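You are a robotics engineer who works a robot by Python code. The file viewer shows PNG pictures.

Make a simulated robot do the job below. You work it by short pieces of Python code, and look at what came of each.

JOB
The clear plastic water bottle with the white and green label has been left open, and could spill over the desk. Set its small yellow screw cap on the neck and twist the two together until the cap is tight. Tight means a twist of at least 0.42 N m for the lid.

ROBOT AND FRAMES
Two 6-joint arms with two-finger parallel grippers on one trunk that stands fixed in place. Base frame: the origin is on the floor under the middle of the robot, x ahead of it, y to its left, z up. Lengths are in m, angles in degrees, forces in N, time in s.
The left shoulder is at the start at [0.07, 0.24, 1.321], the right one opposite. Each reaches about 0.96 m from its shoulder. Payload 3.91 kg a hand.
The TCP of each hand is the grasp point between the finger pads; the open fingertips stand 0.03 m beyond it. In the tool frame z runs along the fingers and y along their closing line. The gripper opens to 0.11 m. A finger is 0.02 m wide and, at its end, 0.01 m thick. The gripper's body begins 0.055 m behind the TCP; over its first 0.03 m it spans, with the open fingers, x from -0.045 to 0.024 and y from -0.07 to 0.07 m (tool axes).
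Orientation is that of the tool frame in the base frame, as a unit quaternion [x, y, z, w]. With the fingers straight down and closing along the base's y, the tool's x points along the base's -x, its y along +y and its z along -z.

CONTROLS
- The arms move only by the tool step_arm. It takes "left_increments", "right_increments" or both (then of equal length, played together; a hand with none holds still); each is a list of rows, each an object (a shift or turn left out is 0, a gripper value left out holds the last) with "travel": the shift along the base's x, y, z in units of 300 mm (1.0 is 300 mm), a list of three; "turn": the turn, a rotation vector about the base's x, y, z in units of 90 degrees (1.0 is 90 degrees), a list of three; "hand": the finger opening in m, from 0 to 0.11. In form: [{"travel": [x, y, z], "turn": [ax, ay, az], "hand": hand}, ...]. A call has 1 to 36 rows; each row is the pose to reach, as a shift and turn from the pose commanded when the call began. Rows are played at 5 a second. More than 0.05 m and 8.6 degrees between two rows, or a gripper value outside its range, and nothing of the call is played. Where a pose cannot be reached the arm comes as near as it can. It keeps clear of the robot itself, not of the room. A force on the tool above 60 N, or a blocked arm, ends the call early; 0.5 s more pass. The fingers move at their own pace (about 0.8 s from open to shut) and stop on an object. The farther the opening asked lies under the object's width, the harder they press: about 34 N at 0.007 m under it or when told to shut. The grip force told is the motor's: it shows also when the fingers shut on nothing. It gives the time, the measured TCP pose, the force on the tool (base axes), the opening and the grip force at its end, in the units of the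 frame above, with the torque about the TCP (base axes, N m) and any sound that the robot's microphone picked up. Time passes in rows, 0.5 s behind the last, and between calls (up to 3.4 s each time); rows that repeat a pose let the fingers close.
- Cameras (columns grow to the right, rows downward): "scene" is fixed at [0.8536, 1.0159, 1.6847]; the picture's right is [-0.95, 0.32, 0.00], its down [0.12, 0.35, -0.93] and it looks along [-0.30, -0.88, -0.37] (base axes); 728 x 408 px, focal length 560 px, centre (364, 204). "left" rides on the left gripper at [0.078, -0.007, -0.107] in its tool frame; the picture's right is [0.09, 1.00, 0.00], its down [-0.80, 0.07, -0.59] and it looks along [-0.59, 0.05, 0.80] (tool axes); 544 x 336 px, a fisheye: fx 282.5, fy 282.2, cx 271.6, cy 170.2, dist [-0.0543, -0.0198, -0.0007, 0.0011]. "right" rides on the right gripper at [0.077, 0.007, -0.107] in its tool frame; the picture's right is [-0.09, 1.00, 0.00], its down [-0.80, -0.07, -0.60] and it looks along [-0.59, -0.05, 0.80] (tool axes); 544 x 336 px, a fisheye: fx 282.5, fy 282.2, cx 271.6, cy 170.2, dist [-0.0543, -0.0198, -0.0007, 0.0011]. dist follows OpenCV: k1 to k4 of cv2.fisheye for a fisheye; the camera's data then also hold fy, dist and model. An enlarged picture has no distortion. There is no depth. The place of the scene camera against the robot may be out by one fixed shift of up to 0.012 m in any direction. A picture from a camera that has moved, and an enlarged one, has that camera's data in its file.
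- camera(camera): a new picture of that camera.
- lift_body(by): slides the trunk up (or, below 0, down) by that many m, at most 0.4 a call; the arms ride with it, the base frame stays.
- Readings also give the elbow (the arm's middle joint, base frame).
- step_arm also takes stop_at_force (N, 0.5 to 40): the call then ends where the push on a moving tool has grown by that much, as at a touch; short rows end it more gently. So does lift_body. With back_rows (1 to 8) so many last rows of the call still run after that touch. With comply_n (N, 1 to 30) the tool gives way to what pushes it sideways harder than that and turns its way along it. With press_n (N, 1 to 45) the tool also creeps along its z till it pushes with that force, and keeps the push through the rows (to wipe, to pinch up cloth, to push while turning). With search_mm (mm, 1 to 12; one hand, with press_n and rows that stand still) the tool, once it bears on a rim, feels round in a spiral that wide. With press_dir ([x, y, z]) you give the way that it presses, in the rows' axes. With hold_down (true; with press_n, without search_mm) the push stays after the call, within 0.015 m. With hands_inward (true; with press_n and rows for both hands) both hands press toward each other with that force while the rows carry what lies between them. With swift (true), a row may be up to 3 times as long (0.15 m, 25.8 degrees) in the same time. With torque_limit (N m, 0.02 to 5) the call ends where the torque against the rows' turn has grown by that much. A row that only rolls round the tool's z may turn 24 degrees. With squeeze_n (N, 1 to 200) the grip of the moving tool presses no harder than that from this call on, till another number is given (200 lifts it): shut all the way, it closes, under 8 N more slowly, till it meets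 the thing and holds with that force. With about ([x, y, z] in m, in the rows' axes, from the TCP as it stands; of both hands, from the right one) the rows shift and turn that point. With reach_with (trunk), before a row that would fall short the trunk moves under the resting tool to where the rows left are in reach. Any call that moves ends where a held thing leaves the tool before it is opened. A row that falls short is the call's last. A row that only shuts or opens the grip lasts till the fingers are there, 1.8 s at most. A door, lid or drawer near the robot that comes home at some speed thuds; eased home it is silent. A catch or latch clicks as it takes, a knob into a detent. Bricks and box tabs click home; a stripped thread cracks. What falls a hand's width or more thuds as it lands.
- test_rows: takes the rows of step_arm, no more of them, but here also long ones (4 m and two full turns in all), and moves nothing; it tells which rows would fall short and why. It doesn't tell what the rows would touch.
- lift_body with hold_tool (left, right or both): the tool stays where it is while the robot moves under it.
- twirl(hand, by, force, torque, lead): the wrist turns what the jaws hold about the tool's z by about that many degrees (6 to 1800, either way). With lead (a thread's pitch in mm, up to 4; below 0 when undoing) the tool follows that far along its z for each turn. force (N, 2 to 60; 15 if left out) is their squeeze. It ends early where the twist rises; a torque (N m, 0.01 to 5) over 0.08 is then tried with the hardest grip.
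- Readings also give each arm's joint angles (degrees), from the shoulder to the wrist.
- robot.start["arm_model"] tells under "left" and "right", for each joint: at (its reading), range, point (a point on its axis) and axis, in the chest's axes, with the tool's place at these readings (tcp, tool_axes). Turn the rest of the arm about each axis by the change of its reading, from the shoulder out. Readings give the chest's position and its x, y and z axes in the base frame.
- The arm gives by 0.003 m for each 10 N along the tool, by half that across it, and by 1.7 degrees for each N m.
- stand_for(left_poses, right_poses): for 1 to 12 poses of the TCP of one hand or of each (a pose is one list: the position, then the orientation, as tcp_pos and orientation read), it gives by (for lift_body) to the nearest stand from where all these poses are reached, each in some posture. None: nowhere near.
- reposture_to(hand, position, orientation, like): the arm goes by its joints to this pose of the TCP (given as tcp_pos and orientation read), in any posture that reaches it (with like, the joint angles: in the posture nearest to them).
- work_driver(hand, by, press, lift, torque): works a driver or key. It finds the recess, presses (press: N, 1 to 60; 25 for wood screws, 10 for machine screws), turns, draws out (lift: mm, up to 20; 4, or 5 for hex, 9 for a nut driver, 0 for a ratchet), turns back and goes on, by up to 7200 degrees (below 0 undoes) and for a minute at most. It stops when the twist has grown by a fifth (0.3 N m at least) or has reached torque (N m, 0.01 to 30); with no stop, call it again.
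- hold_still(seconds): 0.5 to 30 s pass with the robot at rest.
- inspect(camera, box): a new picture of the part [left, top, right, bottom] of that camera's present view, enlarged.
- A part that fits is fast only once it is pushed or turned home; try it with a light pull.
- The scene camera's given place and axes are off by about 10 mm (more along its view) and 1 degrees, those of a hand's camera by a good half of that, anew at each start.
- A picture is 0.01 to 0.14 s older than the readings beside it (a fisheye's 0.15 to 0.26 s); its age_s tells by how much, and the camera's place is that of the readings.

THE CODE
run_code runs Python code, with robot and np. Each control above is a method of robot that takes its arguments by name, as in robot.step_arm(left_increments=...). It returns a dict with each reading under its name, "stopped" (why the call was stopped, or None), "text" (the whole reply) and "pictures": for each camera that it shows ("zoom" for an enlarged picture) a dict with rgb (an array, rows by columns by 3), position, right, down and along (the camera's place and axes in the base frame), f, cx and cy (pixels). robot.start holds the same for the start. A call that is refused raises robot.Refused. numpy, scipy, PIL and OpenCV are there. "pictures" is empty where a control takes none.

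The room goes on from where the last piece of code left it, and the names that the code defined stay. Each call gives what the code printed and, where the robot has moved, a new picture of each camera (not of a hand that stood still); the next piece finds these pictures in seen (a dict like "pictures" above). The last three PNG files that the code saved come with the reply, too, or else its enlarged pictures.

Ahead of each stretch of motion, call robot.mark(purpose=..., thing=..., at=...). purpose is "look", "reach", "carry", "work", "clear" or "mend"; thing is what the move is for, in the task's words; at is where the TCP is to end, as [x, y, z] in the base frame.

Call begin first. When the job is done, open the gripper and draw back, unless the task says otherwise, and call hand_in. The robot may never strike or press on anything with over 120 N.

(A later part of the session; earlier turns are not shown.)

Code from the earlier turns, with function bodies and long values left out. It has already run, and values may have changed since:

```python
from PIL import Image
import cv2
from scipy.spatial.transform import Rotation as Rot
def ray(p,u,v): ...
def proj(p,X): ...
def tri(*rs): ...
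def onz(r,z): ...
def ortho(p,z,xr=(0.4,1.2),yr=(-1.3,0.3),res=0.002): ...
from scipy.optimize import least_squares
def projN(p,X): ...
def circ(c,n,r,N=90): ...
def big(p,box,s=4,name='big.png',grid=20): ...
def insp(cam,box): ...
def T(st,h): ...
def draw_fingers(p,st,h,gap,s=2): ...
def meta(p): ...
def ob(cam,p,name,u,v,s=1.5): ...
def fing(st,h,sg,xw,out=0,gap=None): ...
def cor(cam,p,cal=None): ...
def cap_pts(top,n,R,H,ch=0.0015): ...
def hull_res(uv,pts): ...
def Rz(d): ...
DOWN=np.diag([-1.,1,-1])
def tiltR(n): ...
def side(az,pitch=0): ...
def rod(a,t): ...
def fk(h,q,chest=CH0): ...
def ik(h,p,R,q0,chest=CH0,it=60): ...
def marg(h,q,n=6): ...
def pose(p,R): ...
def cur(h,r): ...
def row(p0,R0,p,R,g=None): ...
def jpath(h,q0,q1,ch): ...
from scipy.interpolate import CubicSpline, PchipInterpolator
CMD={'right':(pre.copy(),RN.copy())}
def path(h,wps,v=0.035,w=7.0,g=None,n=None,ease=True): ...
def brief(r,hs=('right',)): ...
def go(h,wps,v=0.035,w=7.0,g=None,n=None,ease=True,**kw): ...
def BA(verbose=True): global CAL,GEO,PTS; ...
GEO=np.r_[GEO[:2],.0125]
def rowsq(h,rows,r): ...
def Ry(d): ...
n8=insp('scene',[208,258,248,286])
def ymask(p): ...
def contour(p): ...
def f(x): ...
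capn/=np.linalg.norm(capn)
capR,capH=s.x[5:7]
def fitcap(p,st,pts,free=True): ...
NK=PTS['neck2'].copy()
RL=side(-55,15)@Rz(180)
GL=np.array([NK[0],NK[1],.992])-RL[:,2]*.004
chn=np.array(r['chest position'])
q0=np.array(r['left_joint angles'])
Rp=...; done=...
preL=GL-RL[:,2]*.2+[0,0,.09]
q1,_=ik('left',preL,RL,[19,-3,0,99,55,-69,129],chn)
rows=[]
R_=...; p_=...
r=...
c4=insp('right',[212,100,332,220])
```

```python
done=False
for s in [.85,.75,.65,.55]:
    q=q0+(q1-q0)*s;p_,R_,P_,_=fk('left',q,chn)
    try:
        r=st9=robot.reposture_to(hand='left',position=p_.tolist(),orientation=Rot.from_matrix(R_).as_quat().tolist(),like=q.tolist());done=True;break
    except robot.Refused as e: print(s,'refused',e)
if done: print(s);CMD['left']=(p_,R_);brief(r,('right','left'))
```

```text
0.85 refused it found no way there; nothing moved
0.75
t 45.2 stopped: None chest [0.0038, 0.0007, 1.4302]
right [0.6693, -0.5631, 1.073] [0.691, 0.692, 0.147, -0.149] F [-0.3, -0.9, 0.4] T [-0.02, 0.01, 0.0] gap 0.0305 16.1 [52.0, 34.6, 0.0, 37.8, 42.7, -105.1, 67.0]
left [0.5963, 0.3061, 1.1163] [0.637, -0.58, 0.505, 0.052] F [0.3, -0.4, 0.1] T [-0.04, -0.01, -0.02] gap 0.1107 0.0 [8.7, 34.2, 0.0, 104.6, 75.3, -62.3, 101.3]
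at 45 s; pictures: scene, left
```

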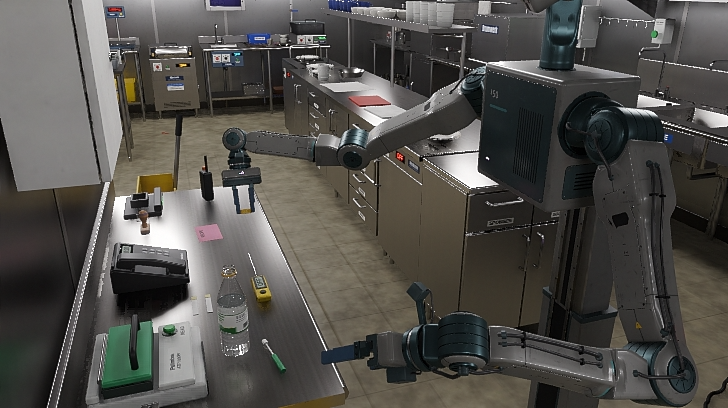

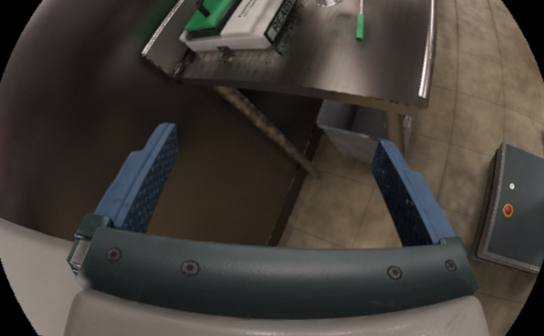

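```python
wl=[(GL-RL[:,2]*.2+[0,0,.02],RL),(GL-RL[:,2]*.1,RL),(GL,RL)]
rowsL,endL=path('left',wl,n=24)
print(rowsq('left',rowsL,st9)[::3].round(0))
print(robot.test_rows(left_increments=rowsL)['text'])
```

```text
[[  9.  33.   0. 104.  75. -63. 101.]
 [ 10.  28.   0. 105.  71. -65. 106.]
 [ 11.  16.   0. 104.  65. -67. 112.]
 [ 13.   5.   0.  98.  61. -66. 115.]
 [ 15.  -3.   0.  90.  60. -62. 116.]
 [ 20.  -9.   0.  76.  59. -57. 108.]
 [ 27. -13.   0.  60.  60. -50. 101.]
 [ 33. -15.   0.  48.  64. -45.  94.]]
every row is in reach
at 45 s; pictures: scene
```

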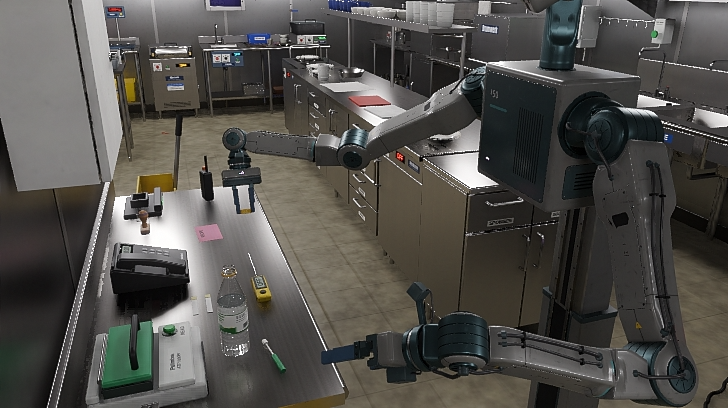

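```python
YAW0=160
def unit(v): return np.array(v,float)/np.linalg.norm(v)
def Rof(n,yaw): 
    n=unit(n);return (tiltR(n) if n[2]<.9999999 else np.eye(3))@Rz(yaw)@DOWN
N=36;u=(np.arange(N)+.5)/N;vel=np.minimum(1,np.minimum(u,1-u)/.1);ss=np.cumsum(vel)/vel.sum()
p0,R0=CMD['right'];above=np.array([NK[0],NK[1],1.158])
tt=[0,.4,.7,1.0001]
sp=PchipInterpolator(tt,[p0,[.735,-.36,1.135],[.762,-.19,1.16],above]);sn=PchipInterpolator(tt,[capn,[-.17,-.17,.97],[-.11,-.02,.99],[0,0,1]])
rowsR=[row(p0,R0,sp(s),Rof(sn(s),-90+(YAW0+90)*s)) for s in ss]
rowsL,endL=path('left',wl,n=30);rowsL=rowsL+rowsL[-1:]*6
print(rowsq('right',rowsR,st9)[::3,[1,3,5,6]].T.round(0))
t=robot.test_rows(left_increments=rowsL,right_increments=rowsR)['text'];print(t)
assert 'every row is in reach' in t
robot.mark(purpose='carry',thing='yellow screw cap to the neck, left hand to the bottle',at=above.tolist())
r=st10=robot.step_arm(left_increments=rowsL,right_increments=rowsR);brief(r,('right','left'))
CMD['left']=endL;CMD['right']=(above,Rz(YAW0)@DOWN)
g13=insp('scene',[170,220,310,370])
```

```text
[[  34.   33.   29.   25.   19.   13.    6.   -0.   -5.   -8.  -11.  -13.]
 [  36.   46.   56.   63.   67.   69.   69.   66.   63.   59.   55.   51.]
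 [-104. -104. -104. -105. -106. -108. -110. -111. -111. -110. -110. -110.]
 [  65.   55.   39.   20.    0.  -21.  -43.  -65.  -86. -107. -128. -147.]]
right hand would fall short: row 25, 26, 27, 28, 29, 30, 31, 32, 33, 34, 35, 36 (row 25: joint 5 at its end (1 is at the shoulder); short by 0.011 m and 293.0 degrees; another posture of the arm reaches the last pose; with reach_with the robot looks for a place from which the rows are in reach)
Traceback (most recent call last):
  File "code35", line 14, in <module>
    assert 'every row is in reach' in t
           ^^^^^^^^^^^^^^^^^^^^^^^^^^^^
AssertionError
at 45 s; pictures: scene
```

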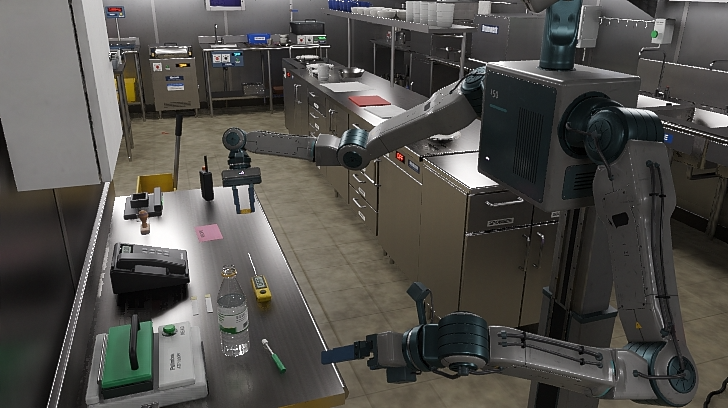

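```python
def unwrap(rows):
    prev=np.zeros(3)
    for x in rows:
        v=np.array(x['turn']);n=np.linalg.norm(v)
        if n>1e-9:
            v2=v*(1-4/n)
            if np.linalg.norm(v2-prev)<np.linalg.norm(v-prev): v=v2
        x['turn']=v.tolist();prev=v
    return rows
rowsR=unwrap(rowsR);print((np.linalg.norm(np.diff([[0,0,0]]+[x['turn'] for x in rowsR],axis=0),axis=1)*90).max())
t=robot.test_rows(left_increments=rowsL,right_increments=rowsR)['text'];print(t)
assert 'every row is in reach' in t
robot.mark(purpose='carry',thing='yellow screw cap to the neck, left hand to the bottle',at=above.tolist())
r=st10=robot.step_arm(left_increments=rowsL,right_increments=rowsR);brief(r,('right','left'))
CMD['left']=endL;CMD['right']=(above,Rz(YAW0)@DOWN)
g13=insp('scene',[170,220,310,370])
```

```text
9.081430683801475
every row is in reach
t 53.3 stopped: None chest [0.0056, -0.0011, 1.4301]
right [0.7658, -0.09, 1.1585] [0.985, -0.174, 0.0, 0.0] F [-1.0, 0.8, -0.4] T [-0.02, 0.04, 0.02] gap 0.0305 16.5 [58.8, -13.5, 0.0, 51.9, -7.4, -111.0, -151.1]
left [0.7658, -0.0876, 0.9929] [0.705, -0.365, 0.539, 0.281] F [0.7, 0.0, -0.1] T [0.0, 0.02, -0.03] gap 0.1107 0.0 [34.1, -15.4, 0.0, 47.1, 63.6, -44.0, 94.4]
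  > left joints allow a turn about the tool's z of: [260.0, -80.0]
  > right joints allow a turn about the tool's z of: [320.0, -20.0]
at 53 s; pictures: scene, right, left, 163_zoom.png
```

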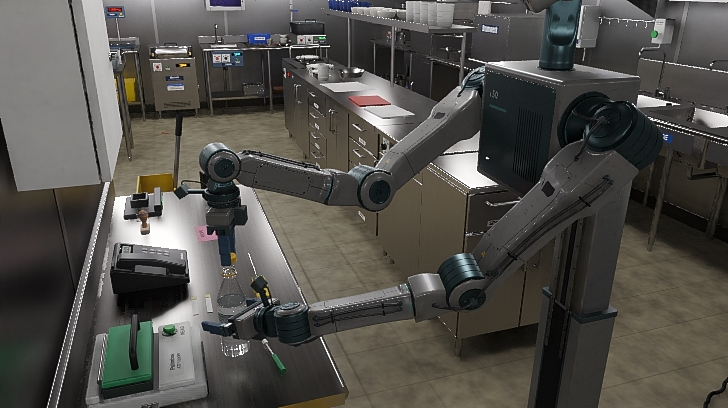

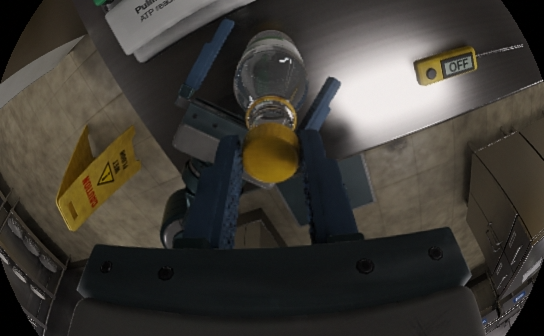

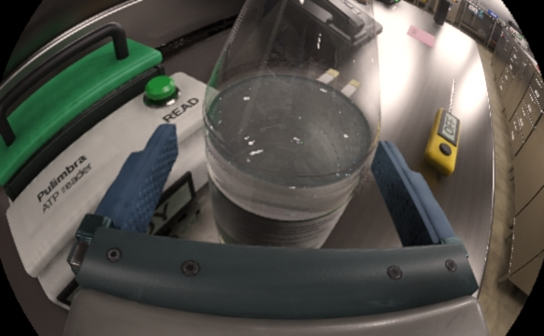

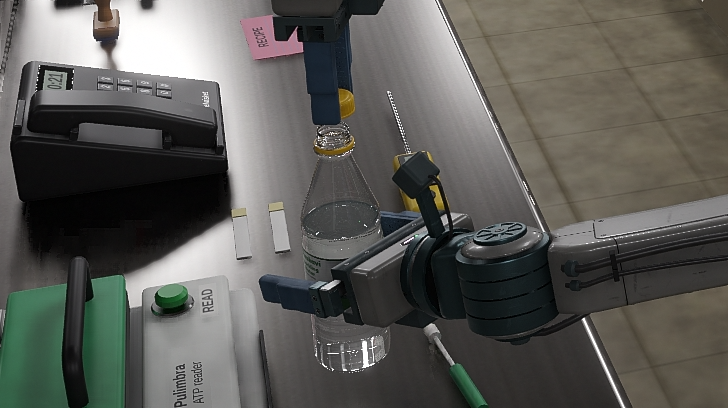

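```python
def overlay(p,cam,curves,s=2,gam=0.7):
    q=cor(cam,p);im=cv2.resize(p['rgb'],None,fx=s,fy=s,interpolation=cv2.INTER_CUBIC);im=(255*(im/255.)**gam).astype('u1')
    for C in curves:
        for X in C:
            u=(proj(q,X)+.5)*s;cv2.circle(im,(int(u[0]),int(u[1])),1,(255,0,0),-1)
    return im
t,R=cur('left',st10)
cur_=[circ(np.array([NK[0],NK[1],z]),np.array([0,0,1.]),.0325,60) for z in(1.03,.99,.95)]+[[fing(st10,'left',sg,xw)(GEO) for sg in(-1,1) for xw in(-1,1)]]
Image.fromarray(overlay(seen['left'],'left',cur_)).save('ol.png')
print(R.T@(np.array([NK[0],NK[1],t[2]])-t))
```

```text
[0.0008 0.0017 0.0031]
at 53 s; pictures: ol.png
```

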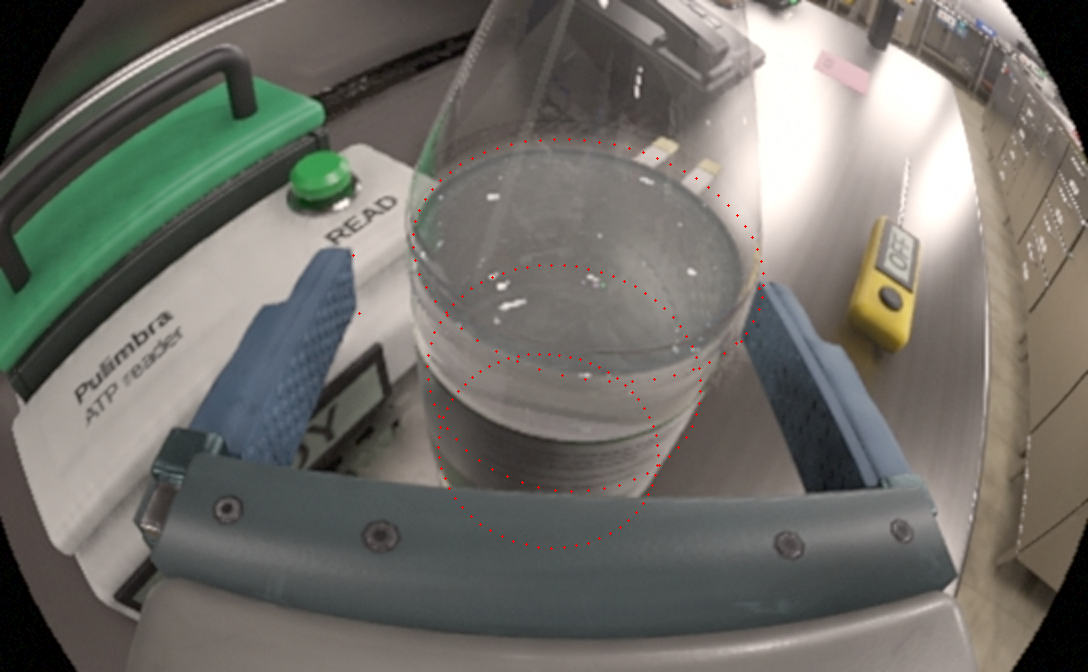

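```python
d=RL[:,1]*.0008
robot.mark(purpose='reach',thing='water bottle (its body, to hold it)',at=(GL+d).tolist())
r=st11=robot.step_arm(left_increments=[{'travel':(d/.3).tolist(),'hand':.08},{'travel':(d/.3).tolist(),'hand':0.0}],squeeze_n=20);brief(r,('right','left'))
CMD['left']=(GL+d,RL)
c5=insp('right',[216,80,326,190]);g14=insp('scene',[204,245,254,290])
```

```text
t 56.3 stopped: None chest [0.006, -0.0011, 1.43]
right [0.7666, -0.0899, 1.1587] [0.985, -0.175, 0.0, 0.0] F [0.8, -0.4, -0.7] T [0.01, 0.04, -0.02] gap 0.0305 16.4 [58.8, -13.4, 0.0, 51.9, -7.3, -111.1, -151.1]
left [0.7639, -0.0878, 0.9944] [0.704, -0.364, 0.541, 0.281] F [0.5, -0.2, 0.0] T [-0.09, -0.12, 0.06] gap 0.062 19.1 [33.7, -15.5, 0.0, 47.6, 63.5, -44.0, 94.4]
  > left joints allow a turn about the tool's z of: [260.0, -70.0]
at 56 s; pictures: scene, left, 166_zoom.png, 167_zoom.png
```

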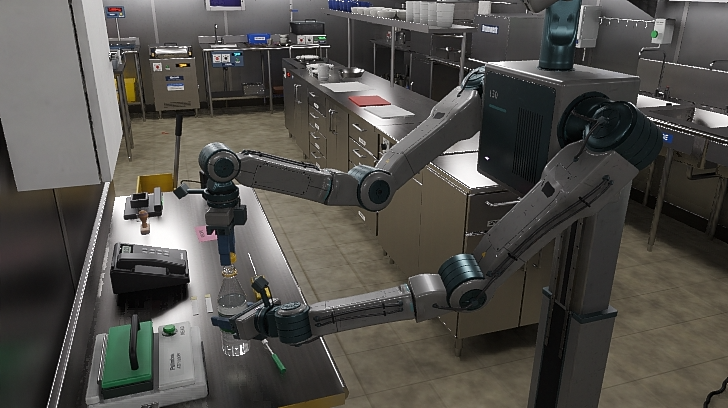

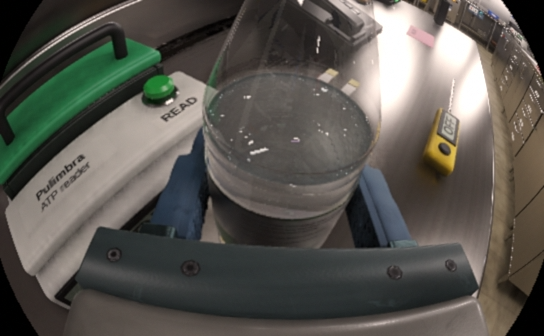

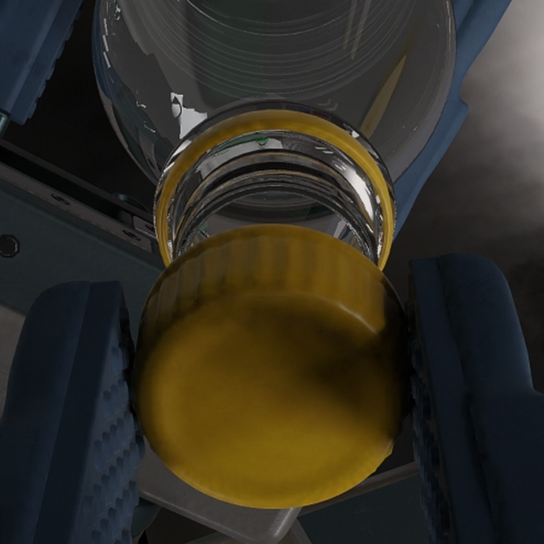

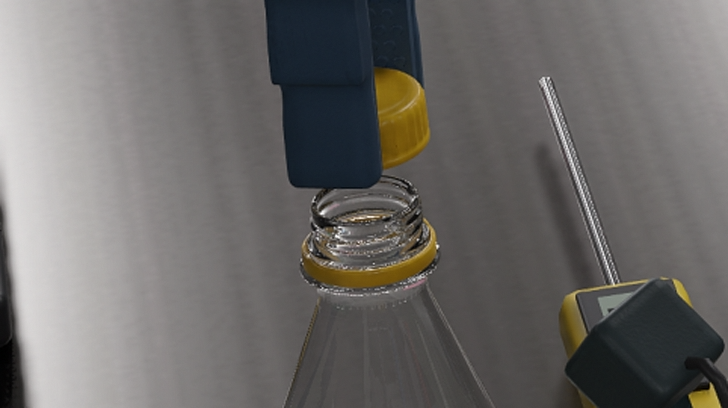

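```python
n9=insp('scene',[208,258,248,286]);g15=insp('scene',[214,250,244,280])
t,R=cur('right',st11);t=(t+cur('right',st10)[0])/2;UP=np.array([0,0,1.])
ring_h=np.array([(158,225),(163,185),(180,153),(210,127),(245,113),(275,110),(310,113),(345,130),(375,162),(390,195),(393,222),(388,255),(163,258)],float)
cap_h=(contour(c4)[::12]-[c4['cx'],c4['cy']])/c4['f']*c5['f']+[c5['cx'],c5['cy']]
cap_s=np.array([(378,67),(400,70),(417,80),(425,93),(429,120),(430,140),(420,153),(402,164),(385,169)],float)
ring_s=np.array([(302,255),(304,270),(320,282),(350,288.5),(385,286),(415,275),(433,260),(437,243),(434,229)],float)
neck_s=np.array([(311,210),(421,196),(385,176),(405,180)],float)
def f(x):
    capP=cap_pts(x[:3],np.array([0,0,-1.]),capR,capH)@R.T+t
    nk=x[3:6];ring=np.vstack([circ(nk-UP*h,UP,x[10]) for h in(x[8],x[8]+x[9])])
    qh,qs=cor('right',c5),cor('scene',g14)
    return np.r_[hull_res(projN(qh,capP),cap_h)*.15,hull_res(projN(qh,ring),ring_h)*.5,hull_res(projN(qs,capP)+x[6:8],cap_s),hull_res(projN(qs,ring)+x[6:8],ring_s),hull_res(projN(qs,circ(nk,UP,.0124))+x[6:8],neck_s),x[6:8]*.2,(x[2]-.016)/.0005,(x[5]-NK[2])/.001]
s=least_squares(f,np.r_[0,0,.016,NK,0,0,.011,.0035,.0156],x_scale=[.001]*6+[1,1,.001,.001,.001])
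capT=s.x[:3];nk=s.x[3:6];print(s.x,np.abs(s.fun).max());print('cap top world',t+R@capT,'neck - cap',nk-(t+R@capT))
big(g14,(270,50,470,300),4,'a.png')
Image.fromarray(np.hstack([n8['rgb'][50:330,230:530],n9['rgb'][50:330,230:530]])).save('b.png')
```

```text
[-0.     -0.0003  0.0176  0.7669 -0.0904  1.1127  7.4721 -5.5518  0.0116
  0.0035  0.0157] 3.12877352919369
cap top world [ 0.7663 -0.0896  1.141 ] neck - cap [ 0.0006 -0.0007 -0.0283]
at 56 s; pictures: a.png, b.png
```

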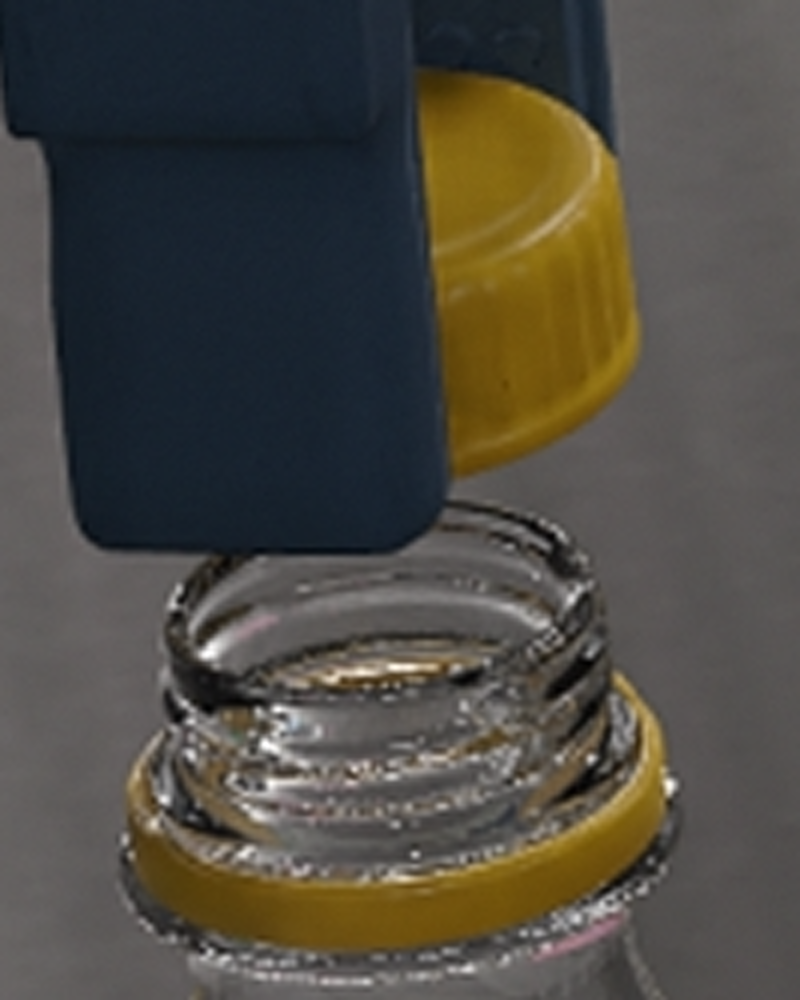

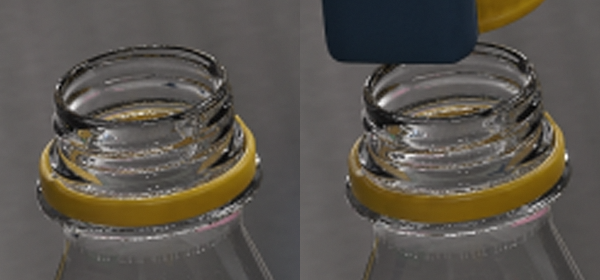

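```python
dxy=np.array([.0006,-.0007,0])
zs=[.003,.007,.010,.0125,.014]+list(np.arange(.015,.0271,.001))
rows=[{'travel':((dxy*min(1,(i+1)/2)-UP*z)/.3).tolist()} for i,z in enumerate(zs)]
robot.mark(purpose='carry',thing='yellow screw cap onto the neck',at=(above+dxy-UP*.023).tolist())
r=st12=robot.step_arm(right_increments=rows,stop_at_force=4);brief(r,('right','left'))
c6=insp('right',[216,80,326,190]);g16=insp('scene',[204,245,254,290])
```

```text
t 60.1 stopped: stopped in row 17 (right hand): the force on the tool changed by as much as was asked; the commanded pose now lies on the row's line, as far along as the tool got chest [0.006, -0.0014, 1.43]
right [0.7669, -0.0904, 1.1378] [0.985, -0.174, -0.001, -0.004] F [-1.2, 1.0, -0.2] T [0.17, -0.03, -0.03] gap 0.0304 16.3 [57.6, -13.1, 0.0, 50.8, -6.9, -108.7, -151.1]
left [0.7638, -0.0882, 0.9944] [0.706, -0.364, 0.539, 0.281] F [1.0, -1.9, 0.2] T [0.03, 0.05, 0.0] gap 0.062 19.0 [33.7, -15.5, 0.0, 47.7, 63.0, -44.1, 95.0]
  > right joints allow a turn about the tool's z of: [320.0, -20.0]
  > stopped in row 17 (right hand): the force on the tool changed by as much as was asked; the commanded pose now lies on the row's line, as far along as the tool got
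at 60 s; pictures: scene, right, 172_zoom.png, 173_zoom.png
```

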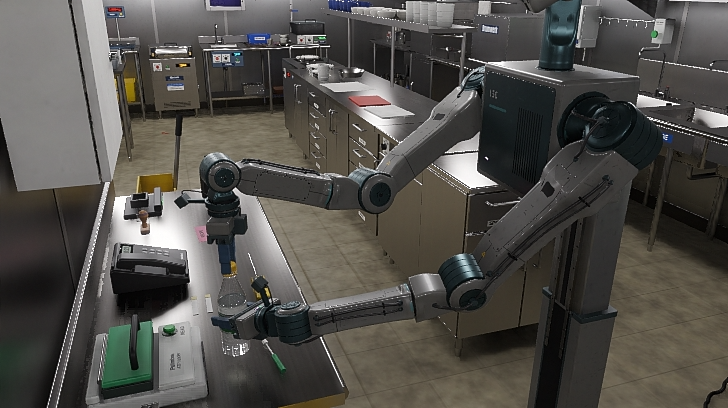

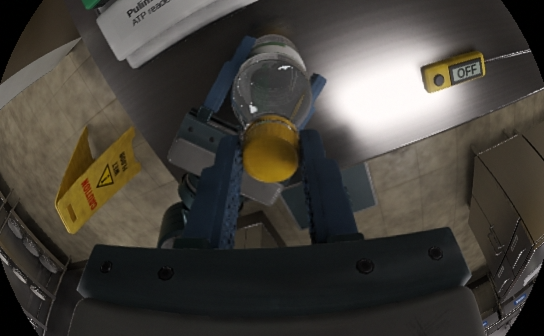

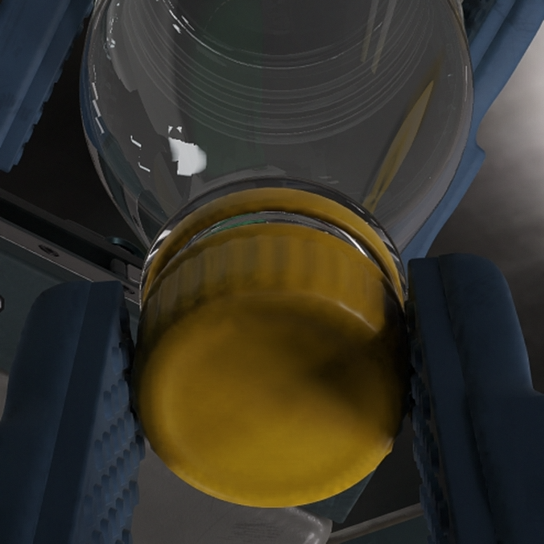

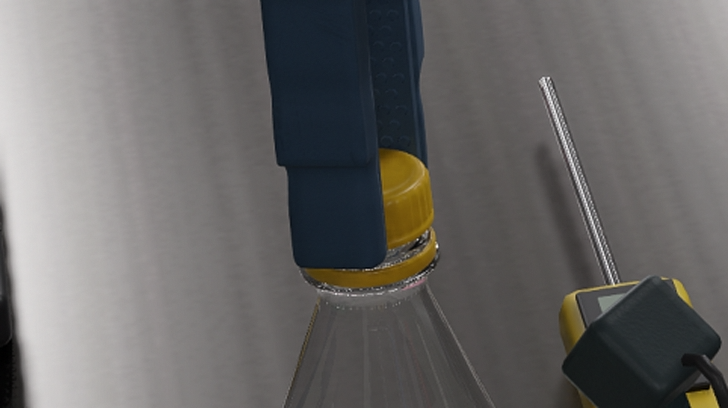

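```python
def rollrows(deg,step=12,hand=None):
    n=max(2,int(np.ceil(abs(deg)/step))+2);u=(np.arange(n)+.5)/n;v=np.minimum(1,np.minimum(u,1-u)*n/2);s=np.cumsum(v)/v.sum()
    rows=[{'turn':[0,0,float(deg*x/90)]} for x in s]
    if hand is not None:
        for x in rows:x['hand']=hand
    return rows
robot.mark(purpose='work',thing='yellow screw cap',at=[.7669,-.0912,1.134])
r=st13=robot.step_arm(right_increments=rollrows(-312,12),press_n=3,torque_limit=0.22);brief(r,('right','left'))
c7=insp('right',[216,80,326,190]);g17=insp('scene',[204,245,254,290])
```

```text
t 65.4 stopped: stopped in row 24 (right hand): the torque grew by the amount asked; the commanded pose is now the measured one chest [0.0054, -0.0012, 1.43]
right [0.7649, -0.0912, 1.1351] [0.731, 0.682, -0.003, 0.002] F [1.2, -1.0, 2.3] T [-0.08, -0.07, -0.49] gap 0.0309 16.8 [57.5, -13.3, 0.0, 50.5, -7.8, -108.5, 102.7]
left [0.7642, -0.0873, 0.9944] [0.706, -0.362, 0.541, 0.278] F [0.3, 2.3, 0.5] T [-0.11, -0.06, 0.5] gap 0.0625 19.2 [33.6, -15.5, 0.0, 47.8, 63.1, -43.5, 94.8]
  > right joints allow a turn about the tool's z of: [70.0, -270.0]
  > stopped in row 24 (right hand): the torque grew by the amount asked; the commanded pose is now the measured one
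at 65 s; pictures: scene, right, 176_zoom.png, 177_zoom.png
```

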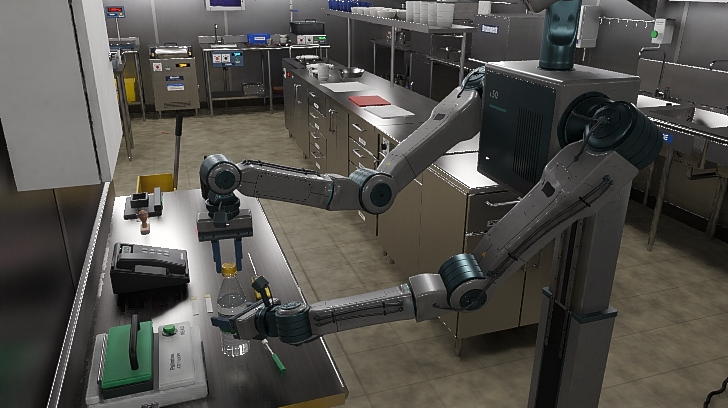

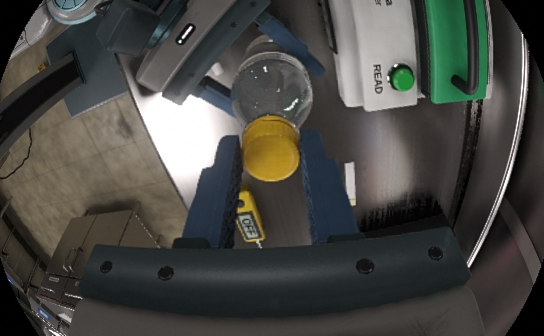

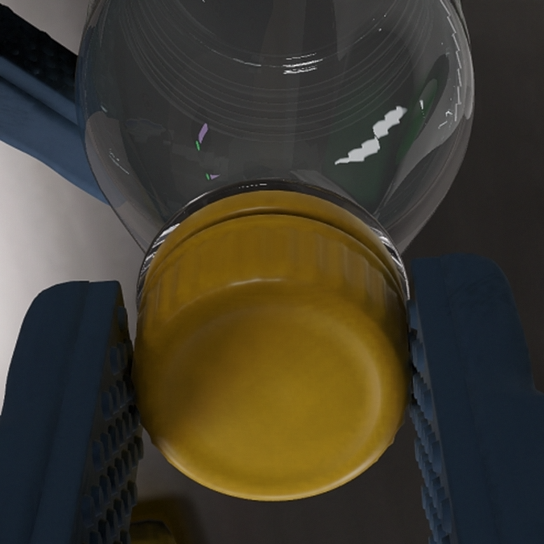

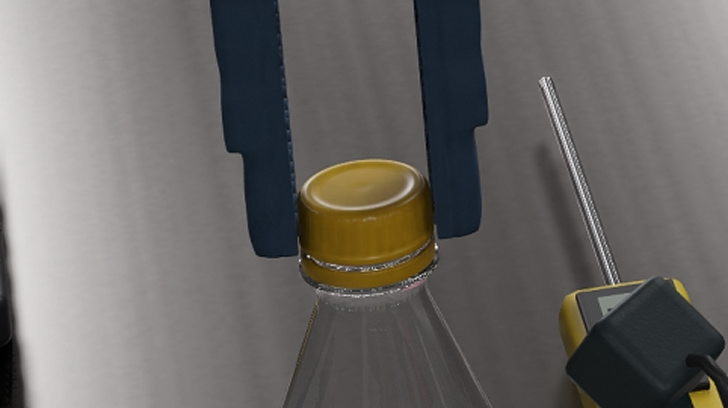

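```python
g18=insp('scene',[210,256,250,284]);g19=insp('scene',[195,255,285,365]);l2=robot.camera(camera='left')['pictures']['left']
```

```text
at 65 s; pictures: 179_zoom.png, 180_zoom.png
```

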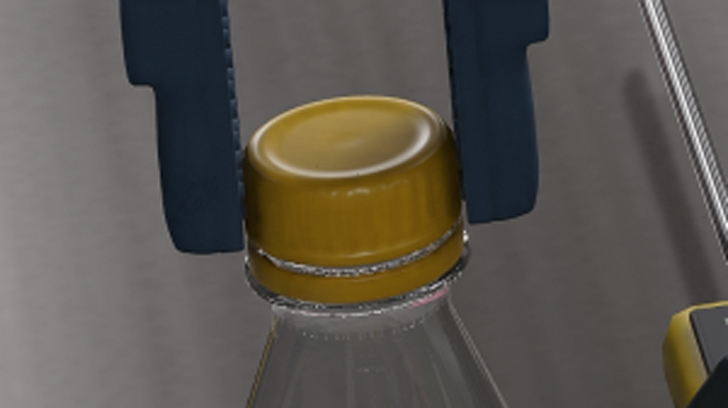

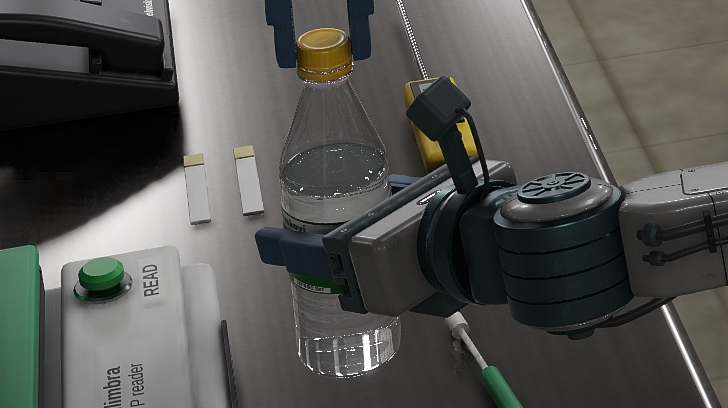

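```python
robot.mark(purpose='work',thing='yellow screw cap',at=st13['right_tcp_pos'])
def twist(deg,step=.5,lim=1.2,sq=None):
    A=list(np.arange(step,deg+1e-6,step))
    rows=[{'turn':[0,0,-x/90]} for x in A+[deg,deg]]
    kw={} if sq is None else {'squeeze_n':sq}
    if sq is not None:
        for x in rows:x['hand']=0.0
    r=robot.step_arm(right_increments=rows,torque_limit=lim,**kw);brief(r,('right','left'));return r
r=st14=twist(4.5,sq=25)
```

```text
t 67.6 stopped: None chest [0.006, -0.0012, 1.43]
right [0.7646, -0.0902, 1.1341] [0.746, 0.666, -0.004, 0.0] F [-0.4, -3.0, -0.2] T [-0.14, -0.03, 0.34] gap 0.0303 19.9 [57.7, -13.3, 0.0, 50.2, -7.8, -108.6, 105.3]
left [0.764, -0.0877, 0.9944] [0.702, -0.37, 0.536, 0.287] F [0.5, 3.2, 0.3] T [-0.12, 0.04, -0.38] gap 0.0619 18.8 [34.3, -15.2, 0.0, 46.9, 63.9, -45.1, 94.1]
  > left_mean force: [0.52, 2.91, -0.25]
  > right_mean force: [-0.3, -2.93, -0.47]
  > right joints allow a turn about the tool's z of: [60.0, -270.0]
at 68 s; pictures: scene
```

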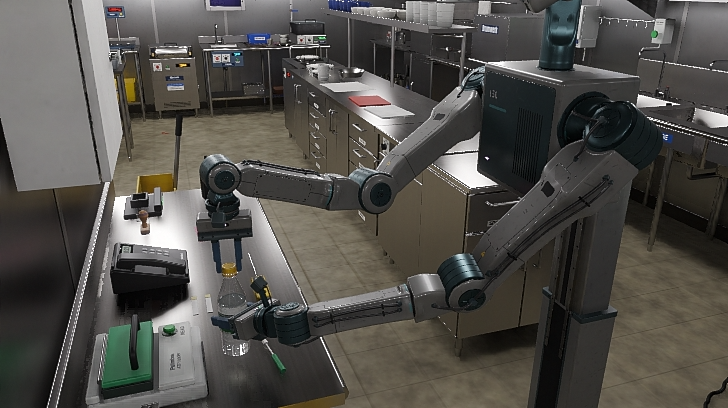

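```python
r=st15=twist(2.0,lim=.45)
g20=insp('scene',[210,256,250,284]);c8=insp('right',[216,80,326,190])
```

```text
t 69.4 stopped: None chest [0.0056, -0.0011, 1.4301]
right [0.7657, -0.0898, 1.1336] [0.759, 0.651, -0.004, -0.001] F [-0.8, -0.5, -1.1] T [-0.04, -0.04, 0.5] gap 0.0307 19.5 [57.6, -13.3, 0.0, 50.3, -7.7, -108.7, 107.7]
left [0.7642, -0.0889, 0.9938] [0.702, -0.371, 0.536, 0.286] F [-0.8, 1.1, 0.2] T [0.05, 0.18, -0.49] gap 0.0617 20.4 [34.3, -15.3, 0.0, 46.7, 63.8, -45.1, 94.1]
  > left_mean force: [0.01, 0.8, 0.14]
  > right_mean force: [-0.57, -0.44, -0.57]
  > right joints allow a turn about the tool's z of: [60.0, -280.0]
at 69 s; pictures: scene, 185_zoom.png, 186_zoom.png
```

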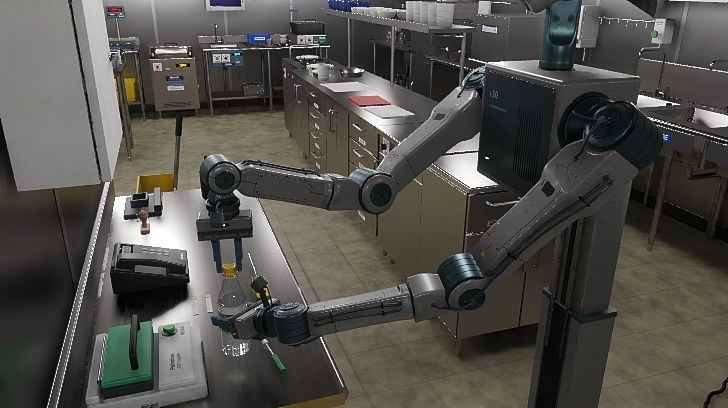

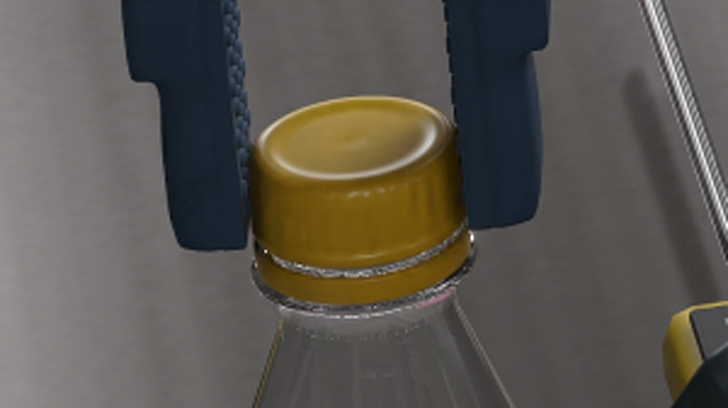

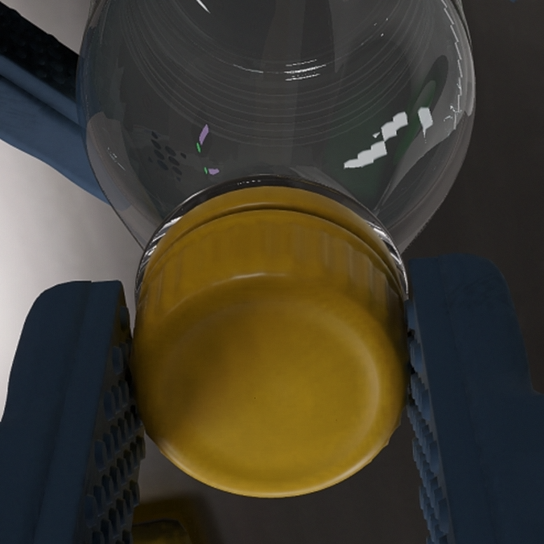

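```python
r=st16=twist(1.5,lim=.25,sq=32)
g21=insp('scene',[210,256,250,284]);c9=insp('right',[216,80,326,190])
```

```text
t 71.4 stopped: None chest [0.006, -0.0013, 1.4301]
right [0.7652, -0.0914, 1.1339] [0.771, 0.637, -0.003, -0.003] F [-1.2, 0.4, -0.4] T [0.01, -0.05, 0.31] gap 0.0304 33.3 [57.5, -13.2, 0.0, 50.5, -7.5, -108.8, 109.7]
left [0.764, -0.0891, 0.9937] [0.703, -0.371, 0.537, 0.284] F [0.9, 0.0, 0.0] T [0.0, 0.01, -0.34] gap 0.0617 20.4 [34.1, -15.4, 0.0, 47.1, 63.3, -44.9, 94.3]
  > left_mean force: [0.93, -0.47, 0.32]
  > right_mean force: [-0.07, 0.04, -1.2]
  > right joints allow a turn about the tool's z of: [60.0, -280.0]
at 71 s; pictures: scene, 189_zoom.png, 190_zoom.png
```

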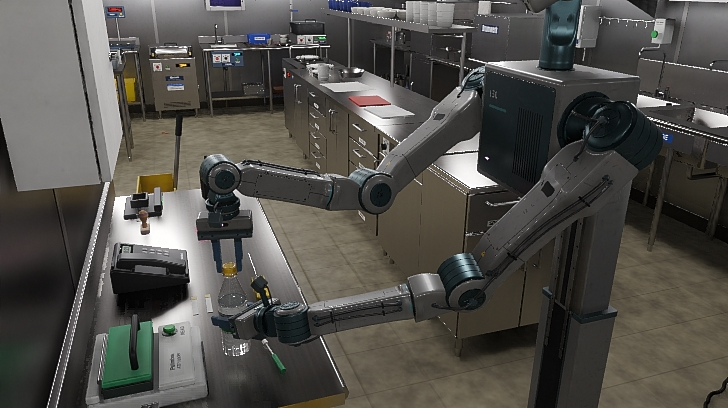

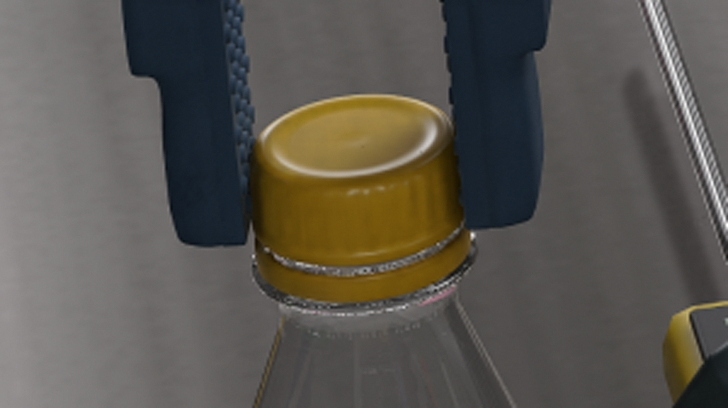

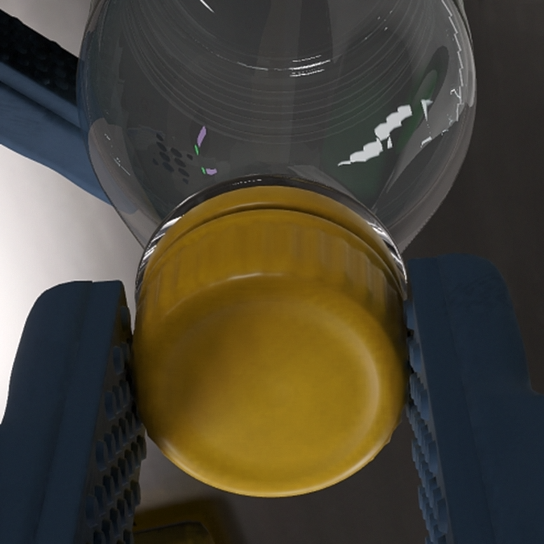

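```python
print(st16['text'])
g22=insp('scene',[195,255,285,365]);l3=robot.camera(camera='left')['pictures']['left']
def enh(im,g=.6): return (255*(im/255.)**g).astype('u1')
def strip(p):
    im=p['rgb'][190:310,130:410].astype(float).mean(2);im=im-cv2.GaussianBlur(im,(0,0),8)
    return cv2.resize(np.clip(128+im*14,0,255).astype('u1'),None,fx=3,fy=2)
Image.fromarray(np.vstack([strip(p) for p in(c6,c7,c8,c9)])).save('a.png')
Image.fromarray(cv2.resize(enh(np.hstack([p['rgb'][190:390,270:410] for p in(g19,g22)])),None,fx=4,fy=4,interpolation=cv2.INTER_CUBIC)).save('b.png')
Image.fromarray(cv2.resize(enh(np.vstack([p['rgb'][170:260,180:390] for p in(l2,l3)])),None,fx=4,fy=4,interpolation=cv2.INTER_CUBIC)).save('c.png')
```

```text
clock: 71.4
left_tcp_pos: [0.764, -0.0891, 0.9937]
left_orientation: [0.703, -0.371, 0.537, 0.284]
left_force: [0.9, 0.0, 0.0]
left_mean force: [0.93, -0.47, 0.32]
left_ft_torque: [0.0, 0.01, -0.34]
left_finger_gap: 0.0617
left_finger_force: 20.4
left_joint angles: [34.1, -15.4, 0.0, 47.1, 63.3, -44.9, 94.3]
left_elbow: [0.3077, 0.1316, 1.1131]
right_tcp_pos: [0.7652, -0.0914, 1.1339]
right_orientation: [0.771, 0.637, -0.003, -0.003]
right_force: [-1.2, 0.4, -0.4]
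right_mean force: [-0.07, 0.04, -1.2]
right_ft_torque: [0.01, -0.05, 0.31]
right_finger_gap: 0.0304
right_finger_force: 33.3
right_joint angles: [57.5, -13.2, 0.0, 50.5, -7.5, -108.8, 109.7]
right_elbow: [0.4179, -0.1444, 1.2334]
right joints allow a turn about the tool's z of: [60.0, -280.0]
trunk travel left (down, up): [-0.925, 0.015]
chest position: [0.006, -0.0013, 1.4301]
chest axes: [[1.0, 0.0, -0.0043], [0.0, 1.0, 0.0002], [0.0043, -0.0002, 1.0]]
at 71 s; pictures: a.png, b.png, c.png
```

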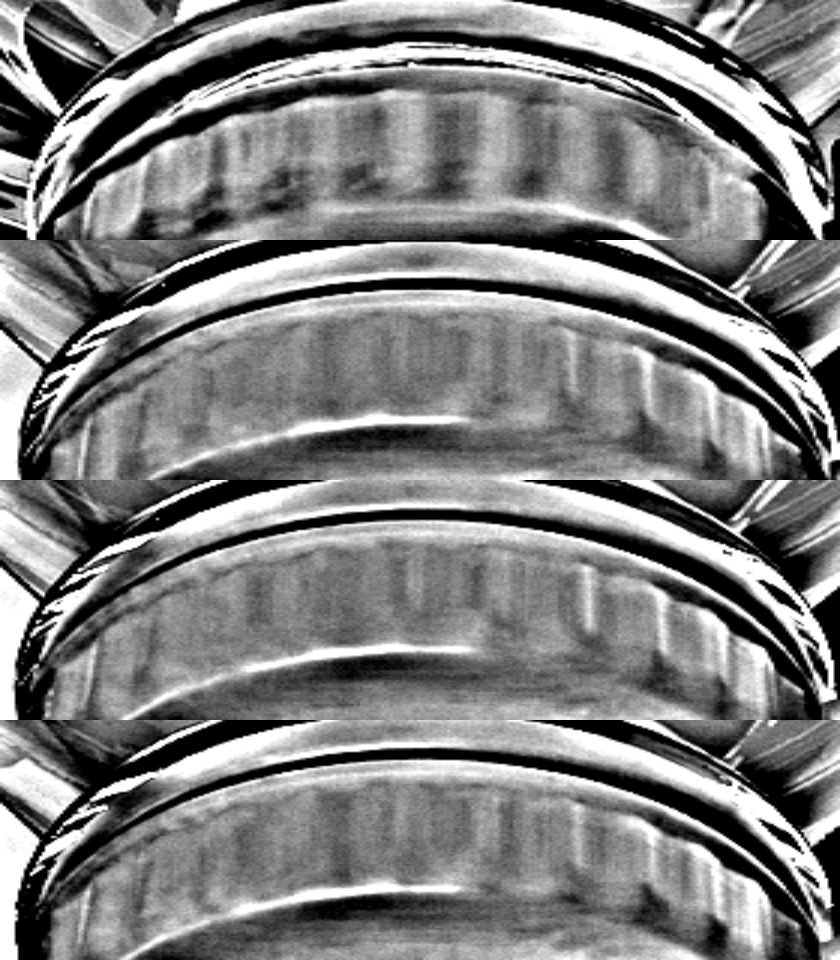

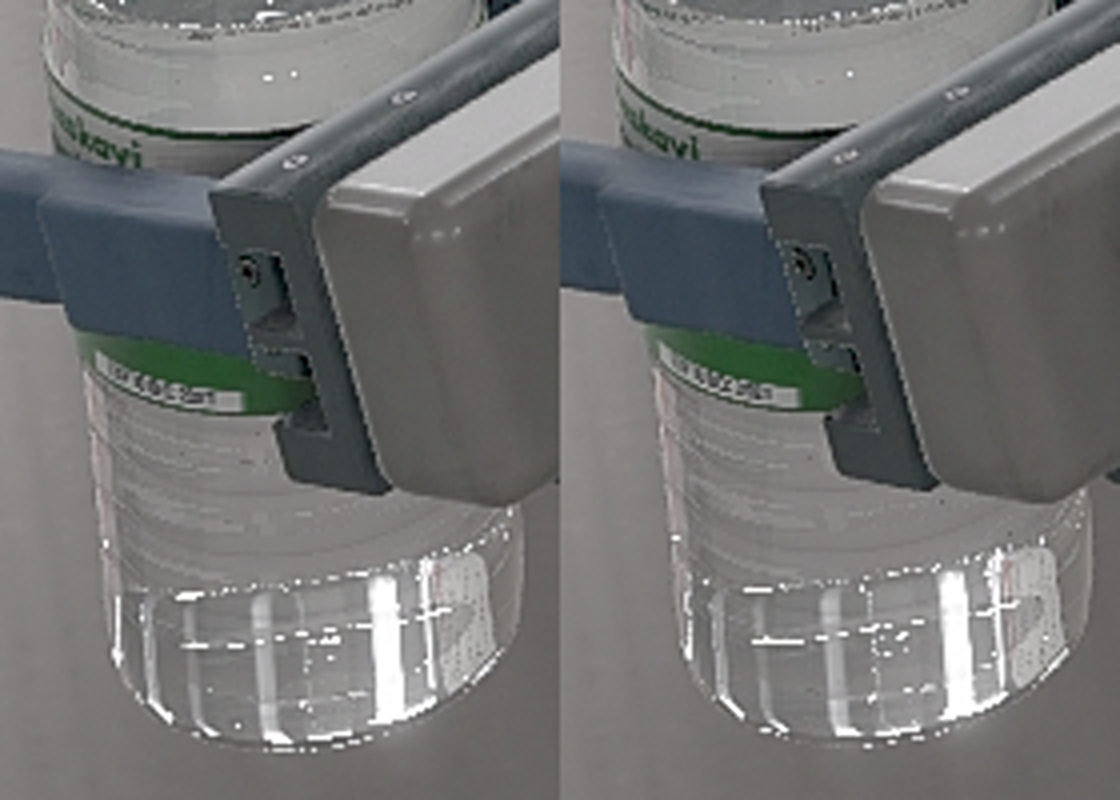

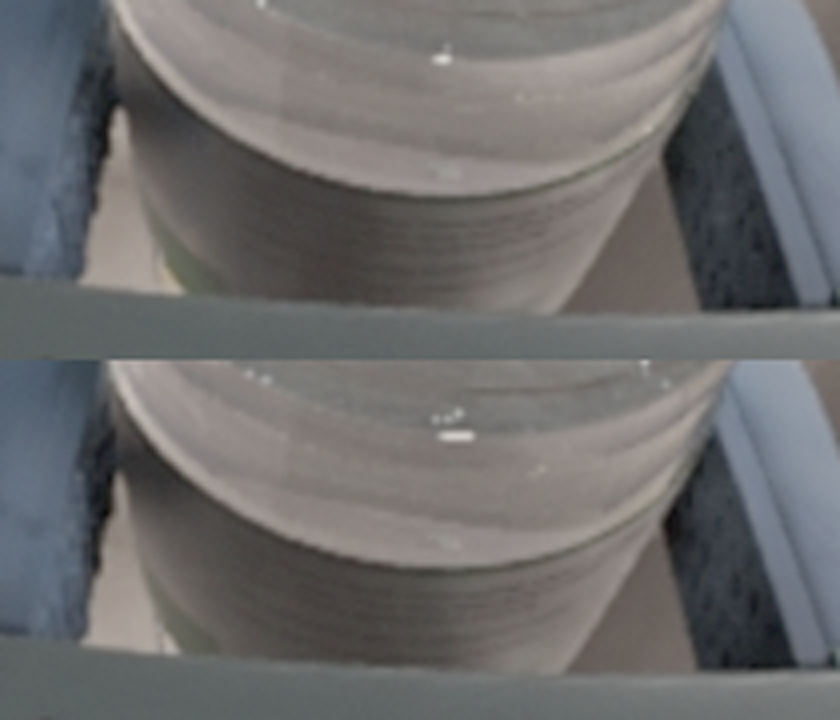

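```python
r=st17=twist(2.5,lim=.45)
g23=insp('scene',[210,256,250,284]);c10=insp('right',[216,80,326,190])
```

```text
t 73.7 stopped: None chest [0.0059, -0.0012, 1.43]
right [0.7636, -0.0918, 1.1343] [0.781, 0.624, 0.0, 0.0] F [0.9, -1.4, -1.6] T [-0.11, -0.16, 0.58] gap 0.0304 33.4 [57.1, -13.3, 0.0, 51.3, -7.8, -108.7, 111.5]
left [0.7621, -0.0891, 0.9945] [0.702, -0.375, 0.533, 0.287] F [-1.2, 0.0, -0.2] T [0.02, 0.11, -0.59] gap 0.0617 21.0 [34.3, -15.3, 0.0, 47.0, 63.2, -45.4, 94.4]
  > left_mean force: [-0.59, 0.68, -0.14]
  > right_mean force: [0.51, -0.94, -1.7]
  > right joints allow a turn about the tool's z of: [60.0, -280.0]
at 74 s; pictures: scene, 195_zoom.png, 196_zoom.png
```

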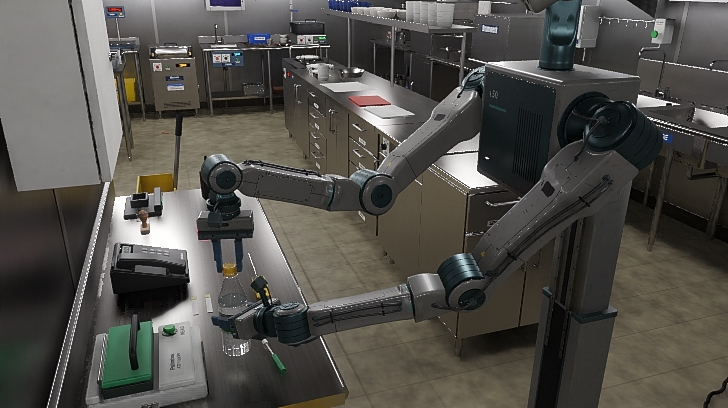

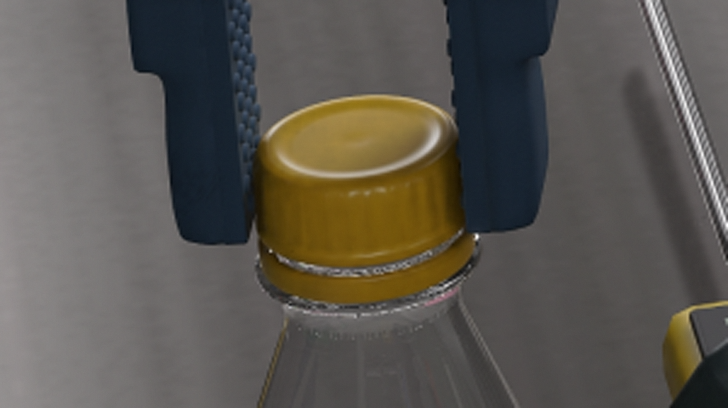

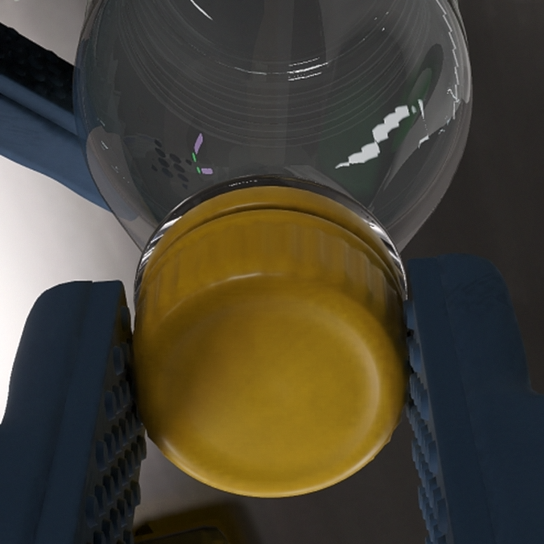

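```python
outL=CMD['left'][0]-RL[:,2]*.19+[0,0,.03]
robot.mark(purpose='clear',thing='water bottle',at=outL.tolist())
rows,endL=path('left',[(CMD['left'][0]-RL[:,2]*.09,RL),(outL,RL)],v=.03,g=.11)
rows=[{'hand':.11}]+rows
assert 'every row' in robot.test_rows(left_increments=rows)['text']
r=st18=robot.step_arm(left_increments=rows);CMD['left']=endL;brief(r,('right','left'))
p,Rn=cur('right',r);yaw=np.degrees(np.arctan2(-Rn[1,0],-Rn[0,0]));print(yaw)
CMD['right']=(p,Rn);RV=Rz(yaw)@DOWN;z=p[2]
HP=np.array([.618,-.634,z])
wp=[(p+[0,0,.022],RV),([.767,-.125,z+.042],Ry(-1)@RV),([.757,-.36,z+.045],Ry(-2)@RV),([.69,-.55,z+.045],Ry(-2)@RV),(HP+[.006,.004,.036],RV),(HP+[0,0,.008],RV)]
rows,_=path('right',wp,v=.033);print(len(rows),rowsq('right',rows,r)[:,5].round(0));print(robot.test_rows(right_increments=rows)['text'])
```

```text
t 77.9 stopped: None chest [0.0057, -0.0006, 1.43]
right [0.7632, -0.0892, 1.1343] [0.786, 0.618, -0.001, -0.002] F [-1.0, -0.1, -2.9] T [-0.02, -0.01, 0.0] gap 0.0304 33.2 [57.3, -13.3, 0.0, 50.9, -7.4, -108.8, 112.5]
left [0.6599, 0.0611, 1.0731] [0.705, -0.369, 0.537, 0.282] F [-0.9, -0.2, -0.8] T [0.01, -0.01, -0.04] gap 0.1097 0.2 [15.7, -3.8, 0.0, 91.0, 58.8, -63.3, 118.0]
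  > left joints allow a turn about the tool's z of: [290.0, -50.0]
-103.64703779079649
26 [-108. -109. -110. -112. -113. -114. -114. -115. -115. -115. -115. -114.
 -114. -114. -114. -114. -114. -113. -113. -114. -114. -114. -113. -112.
 -111. -111.]
every row is in reach
at 78 s; pictures: scene, left
```

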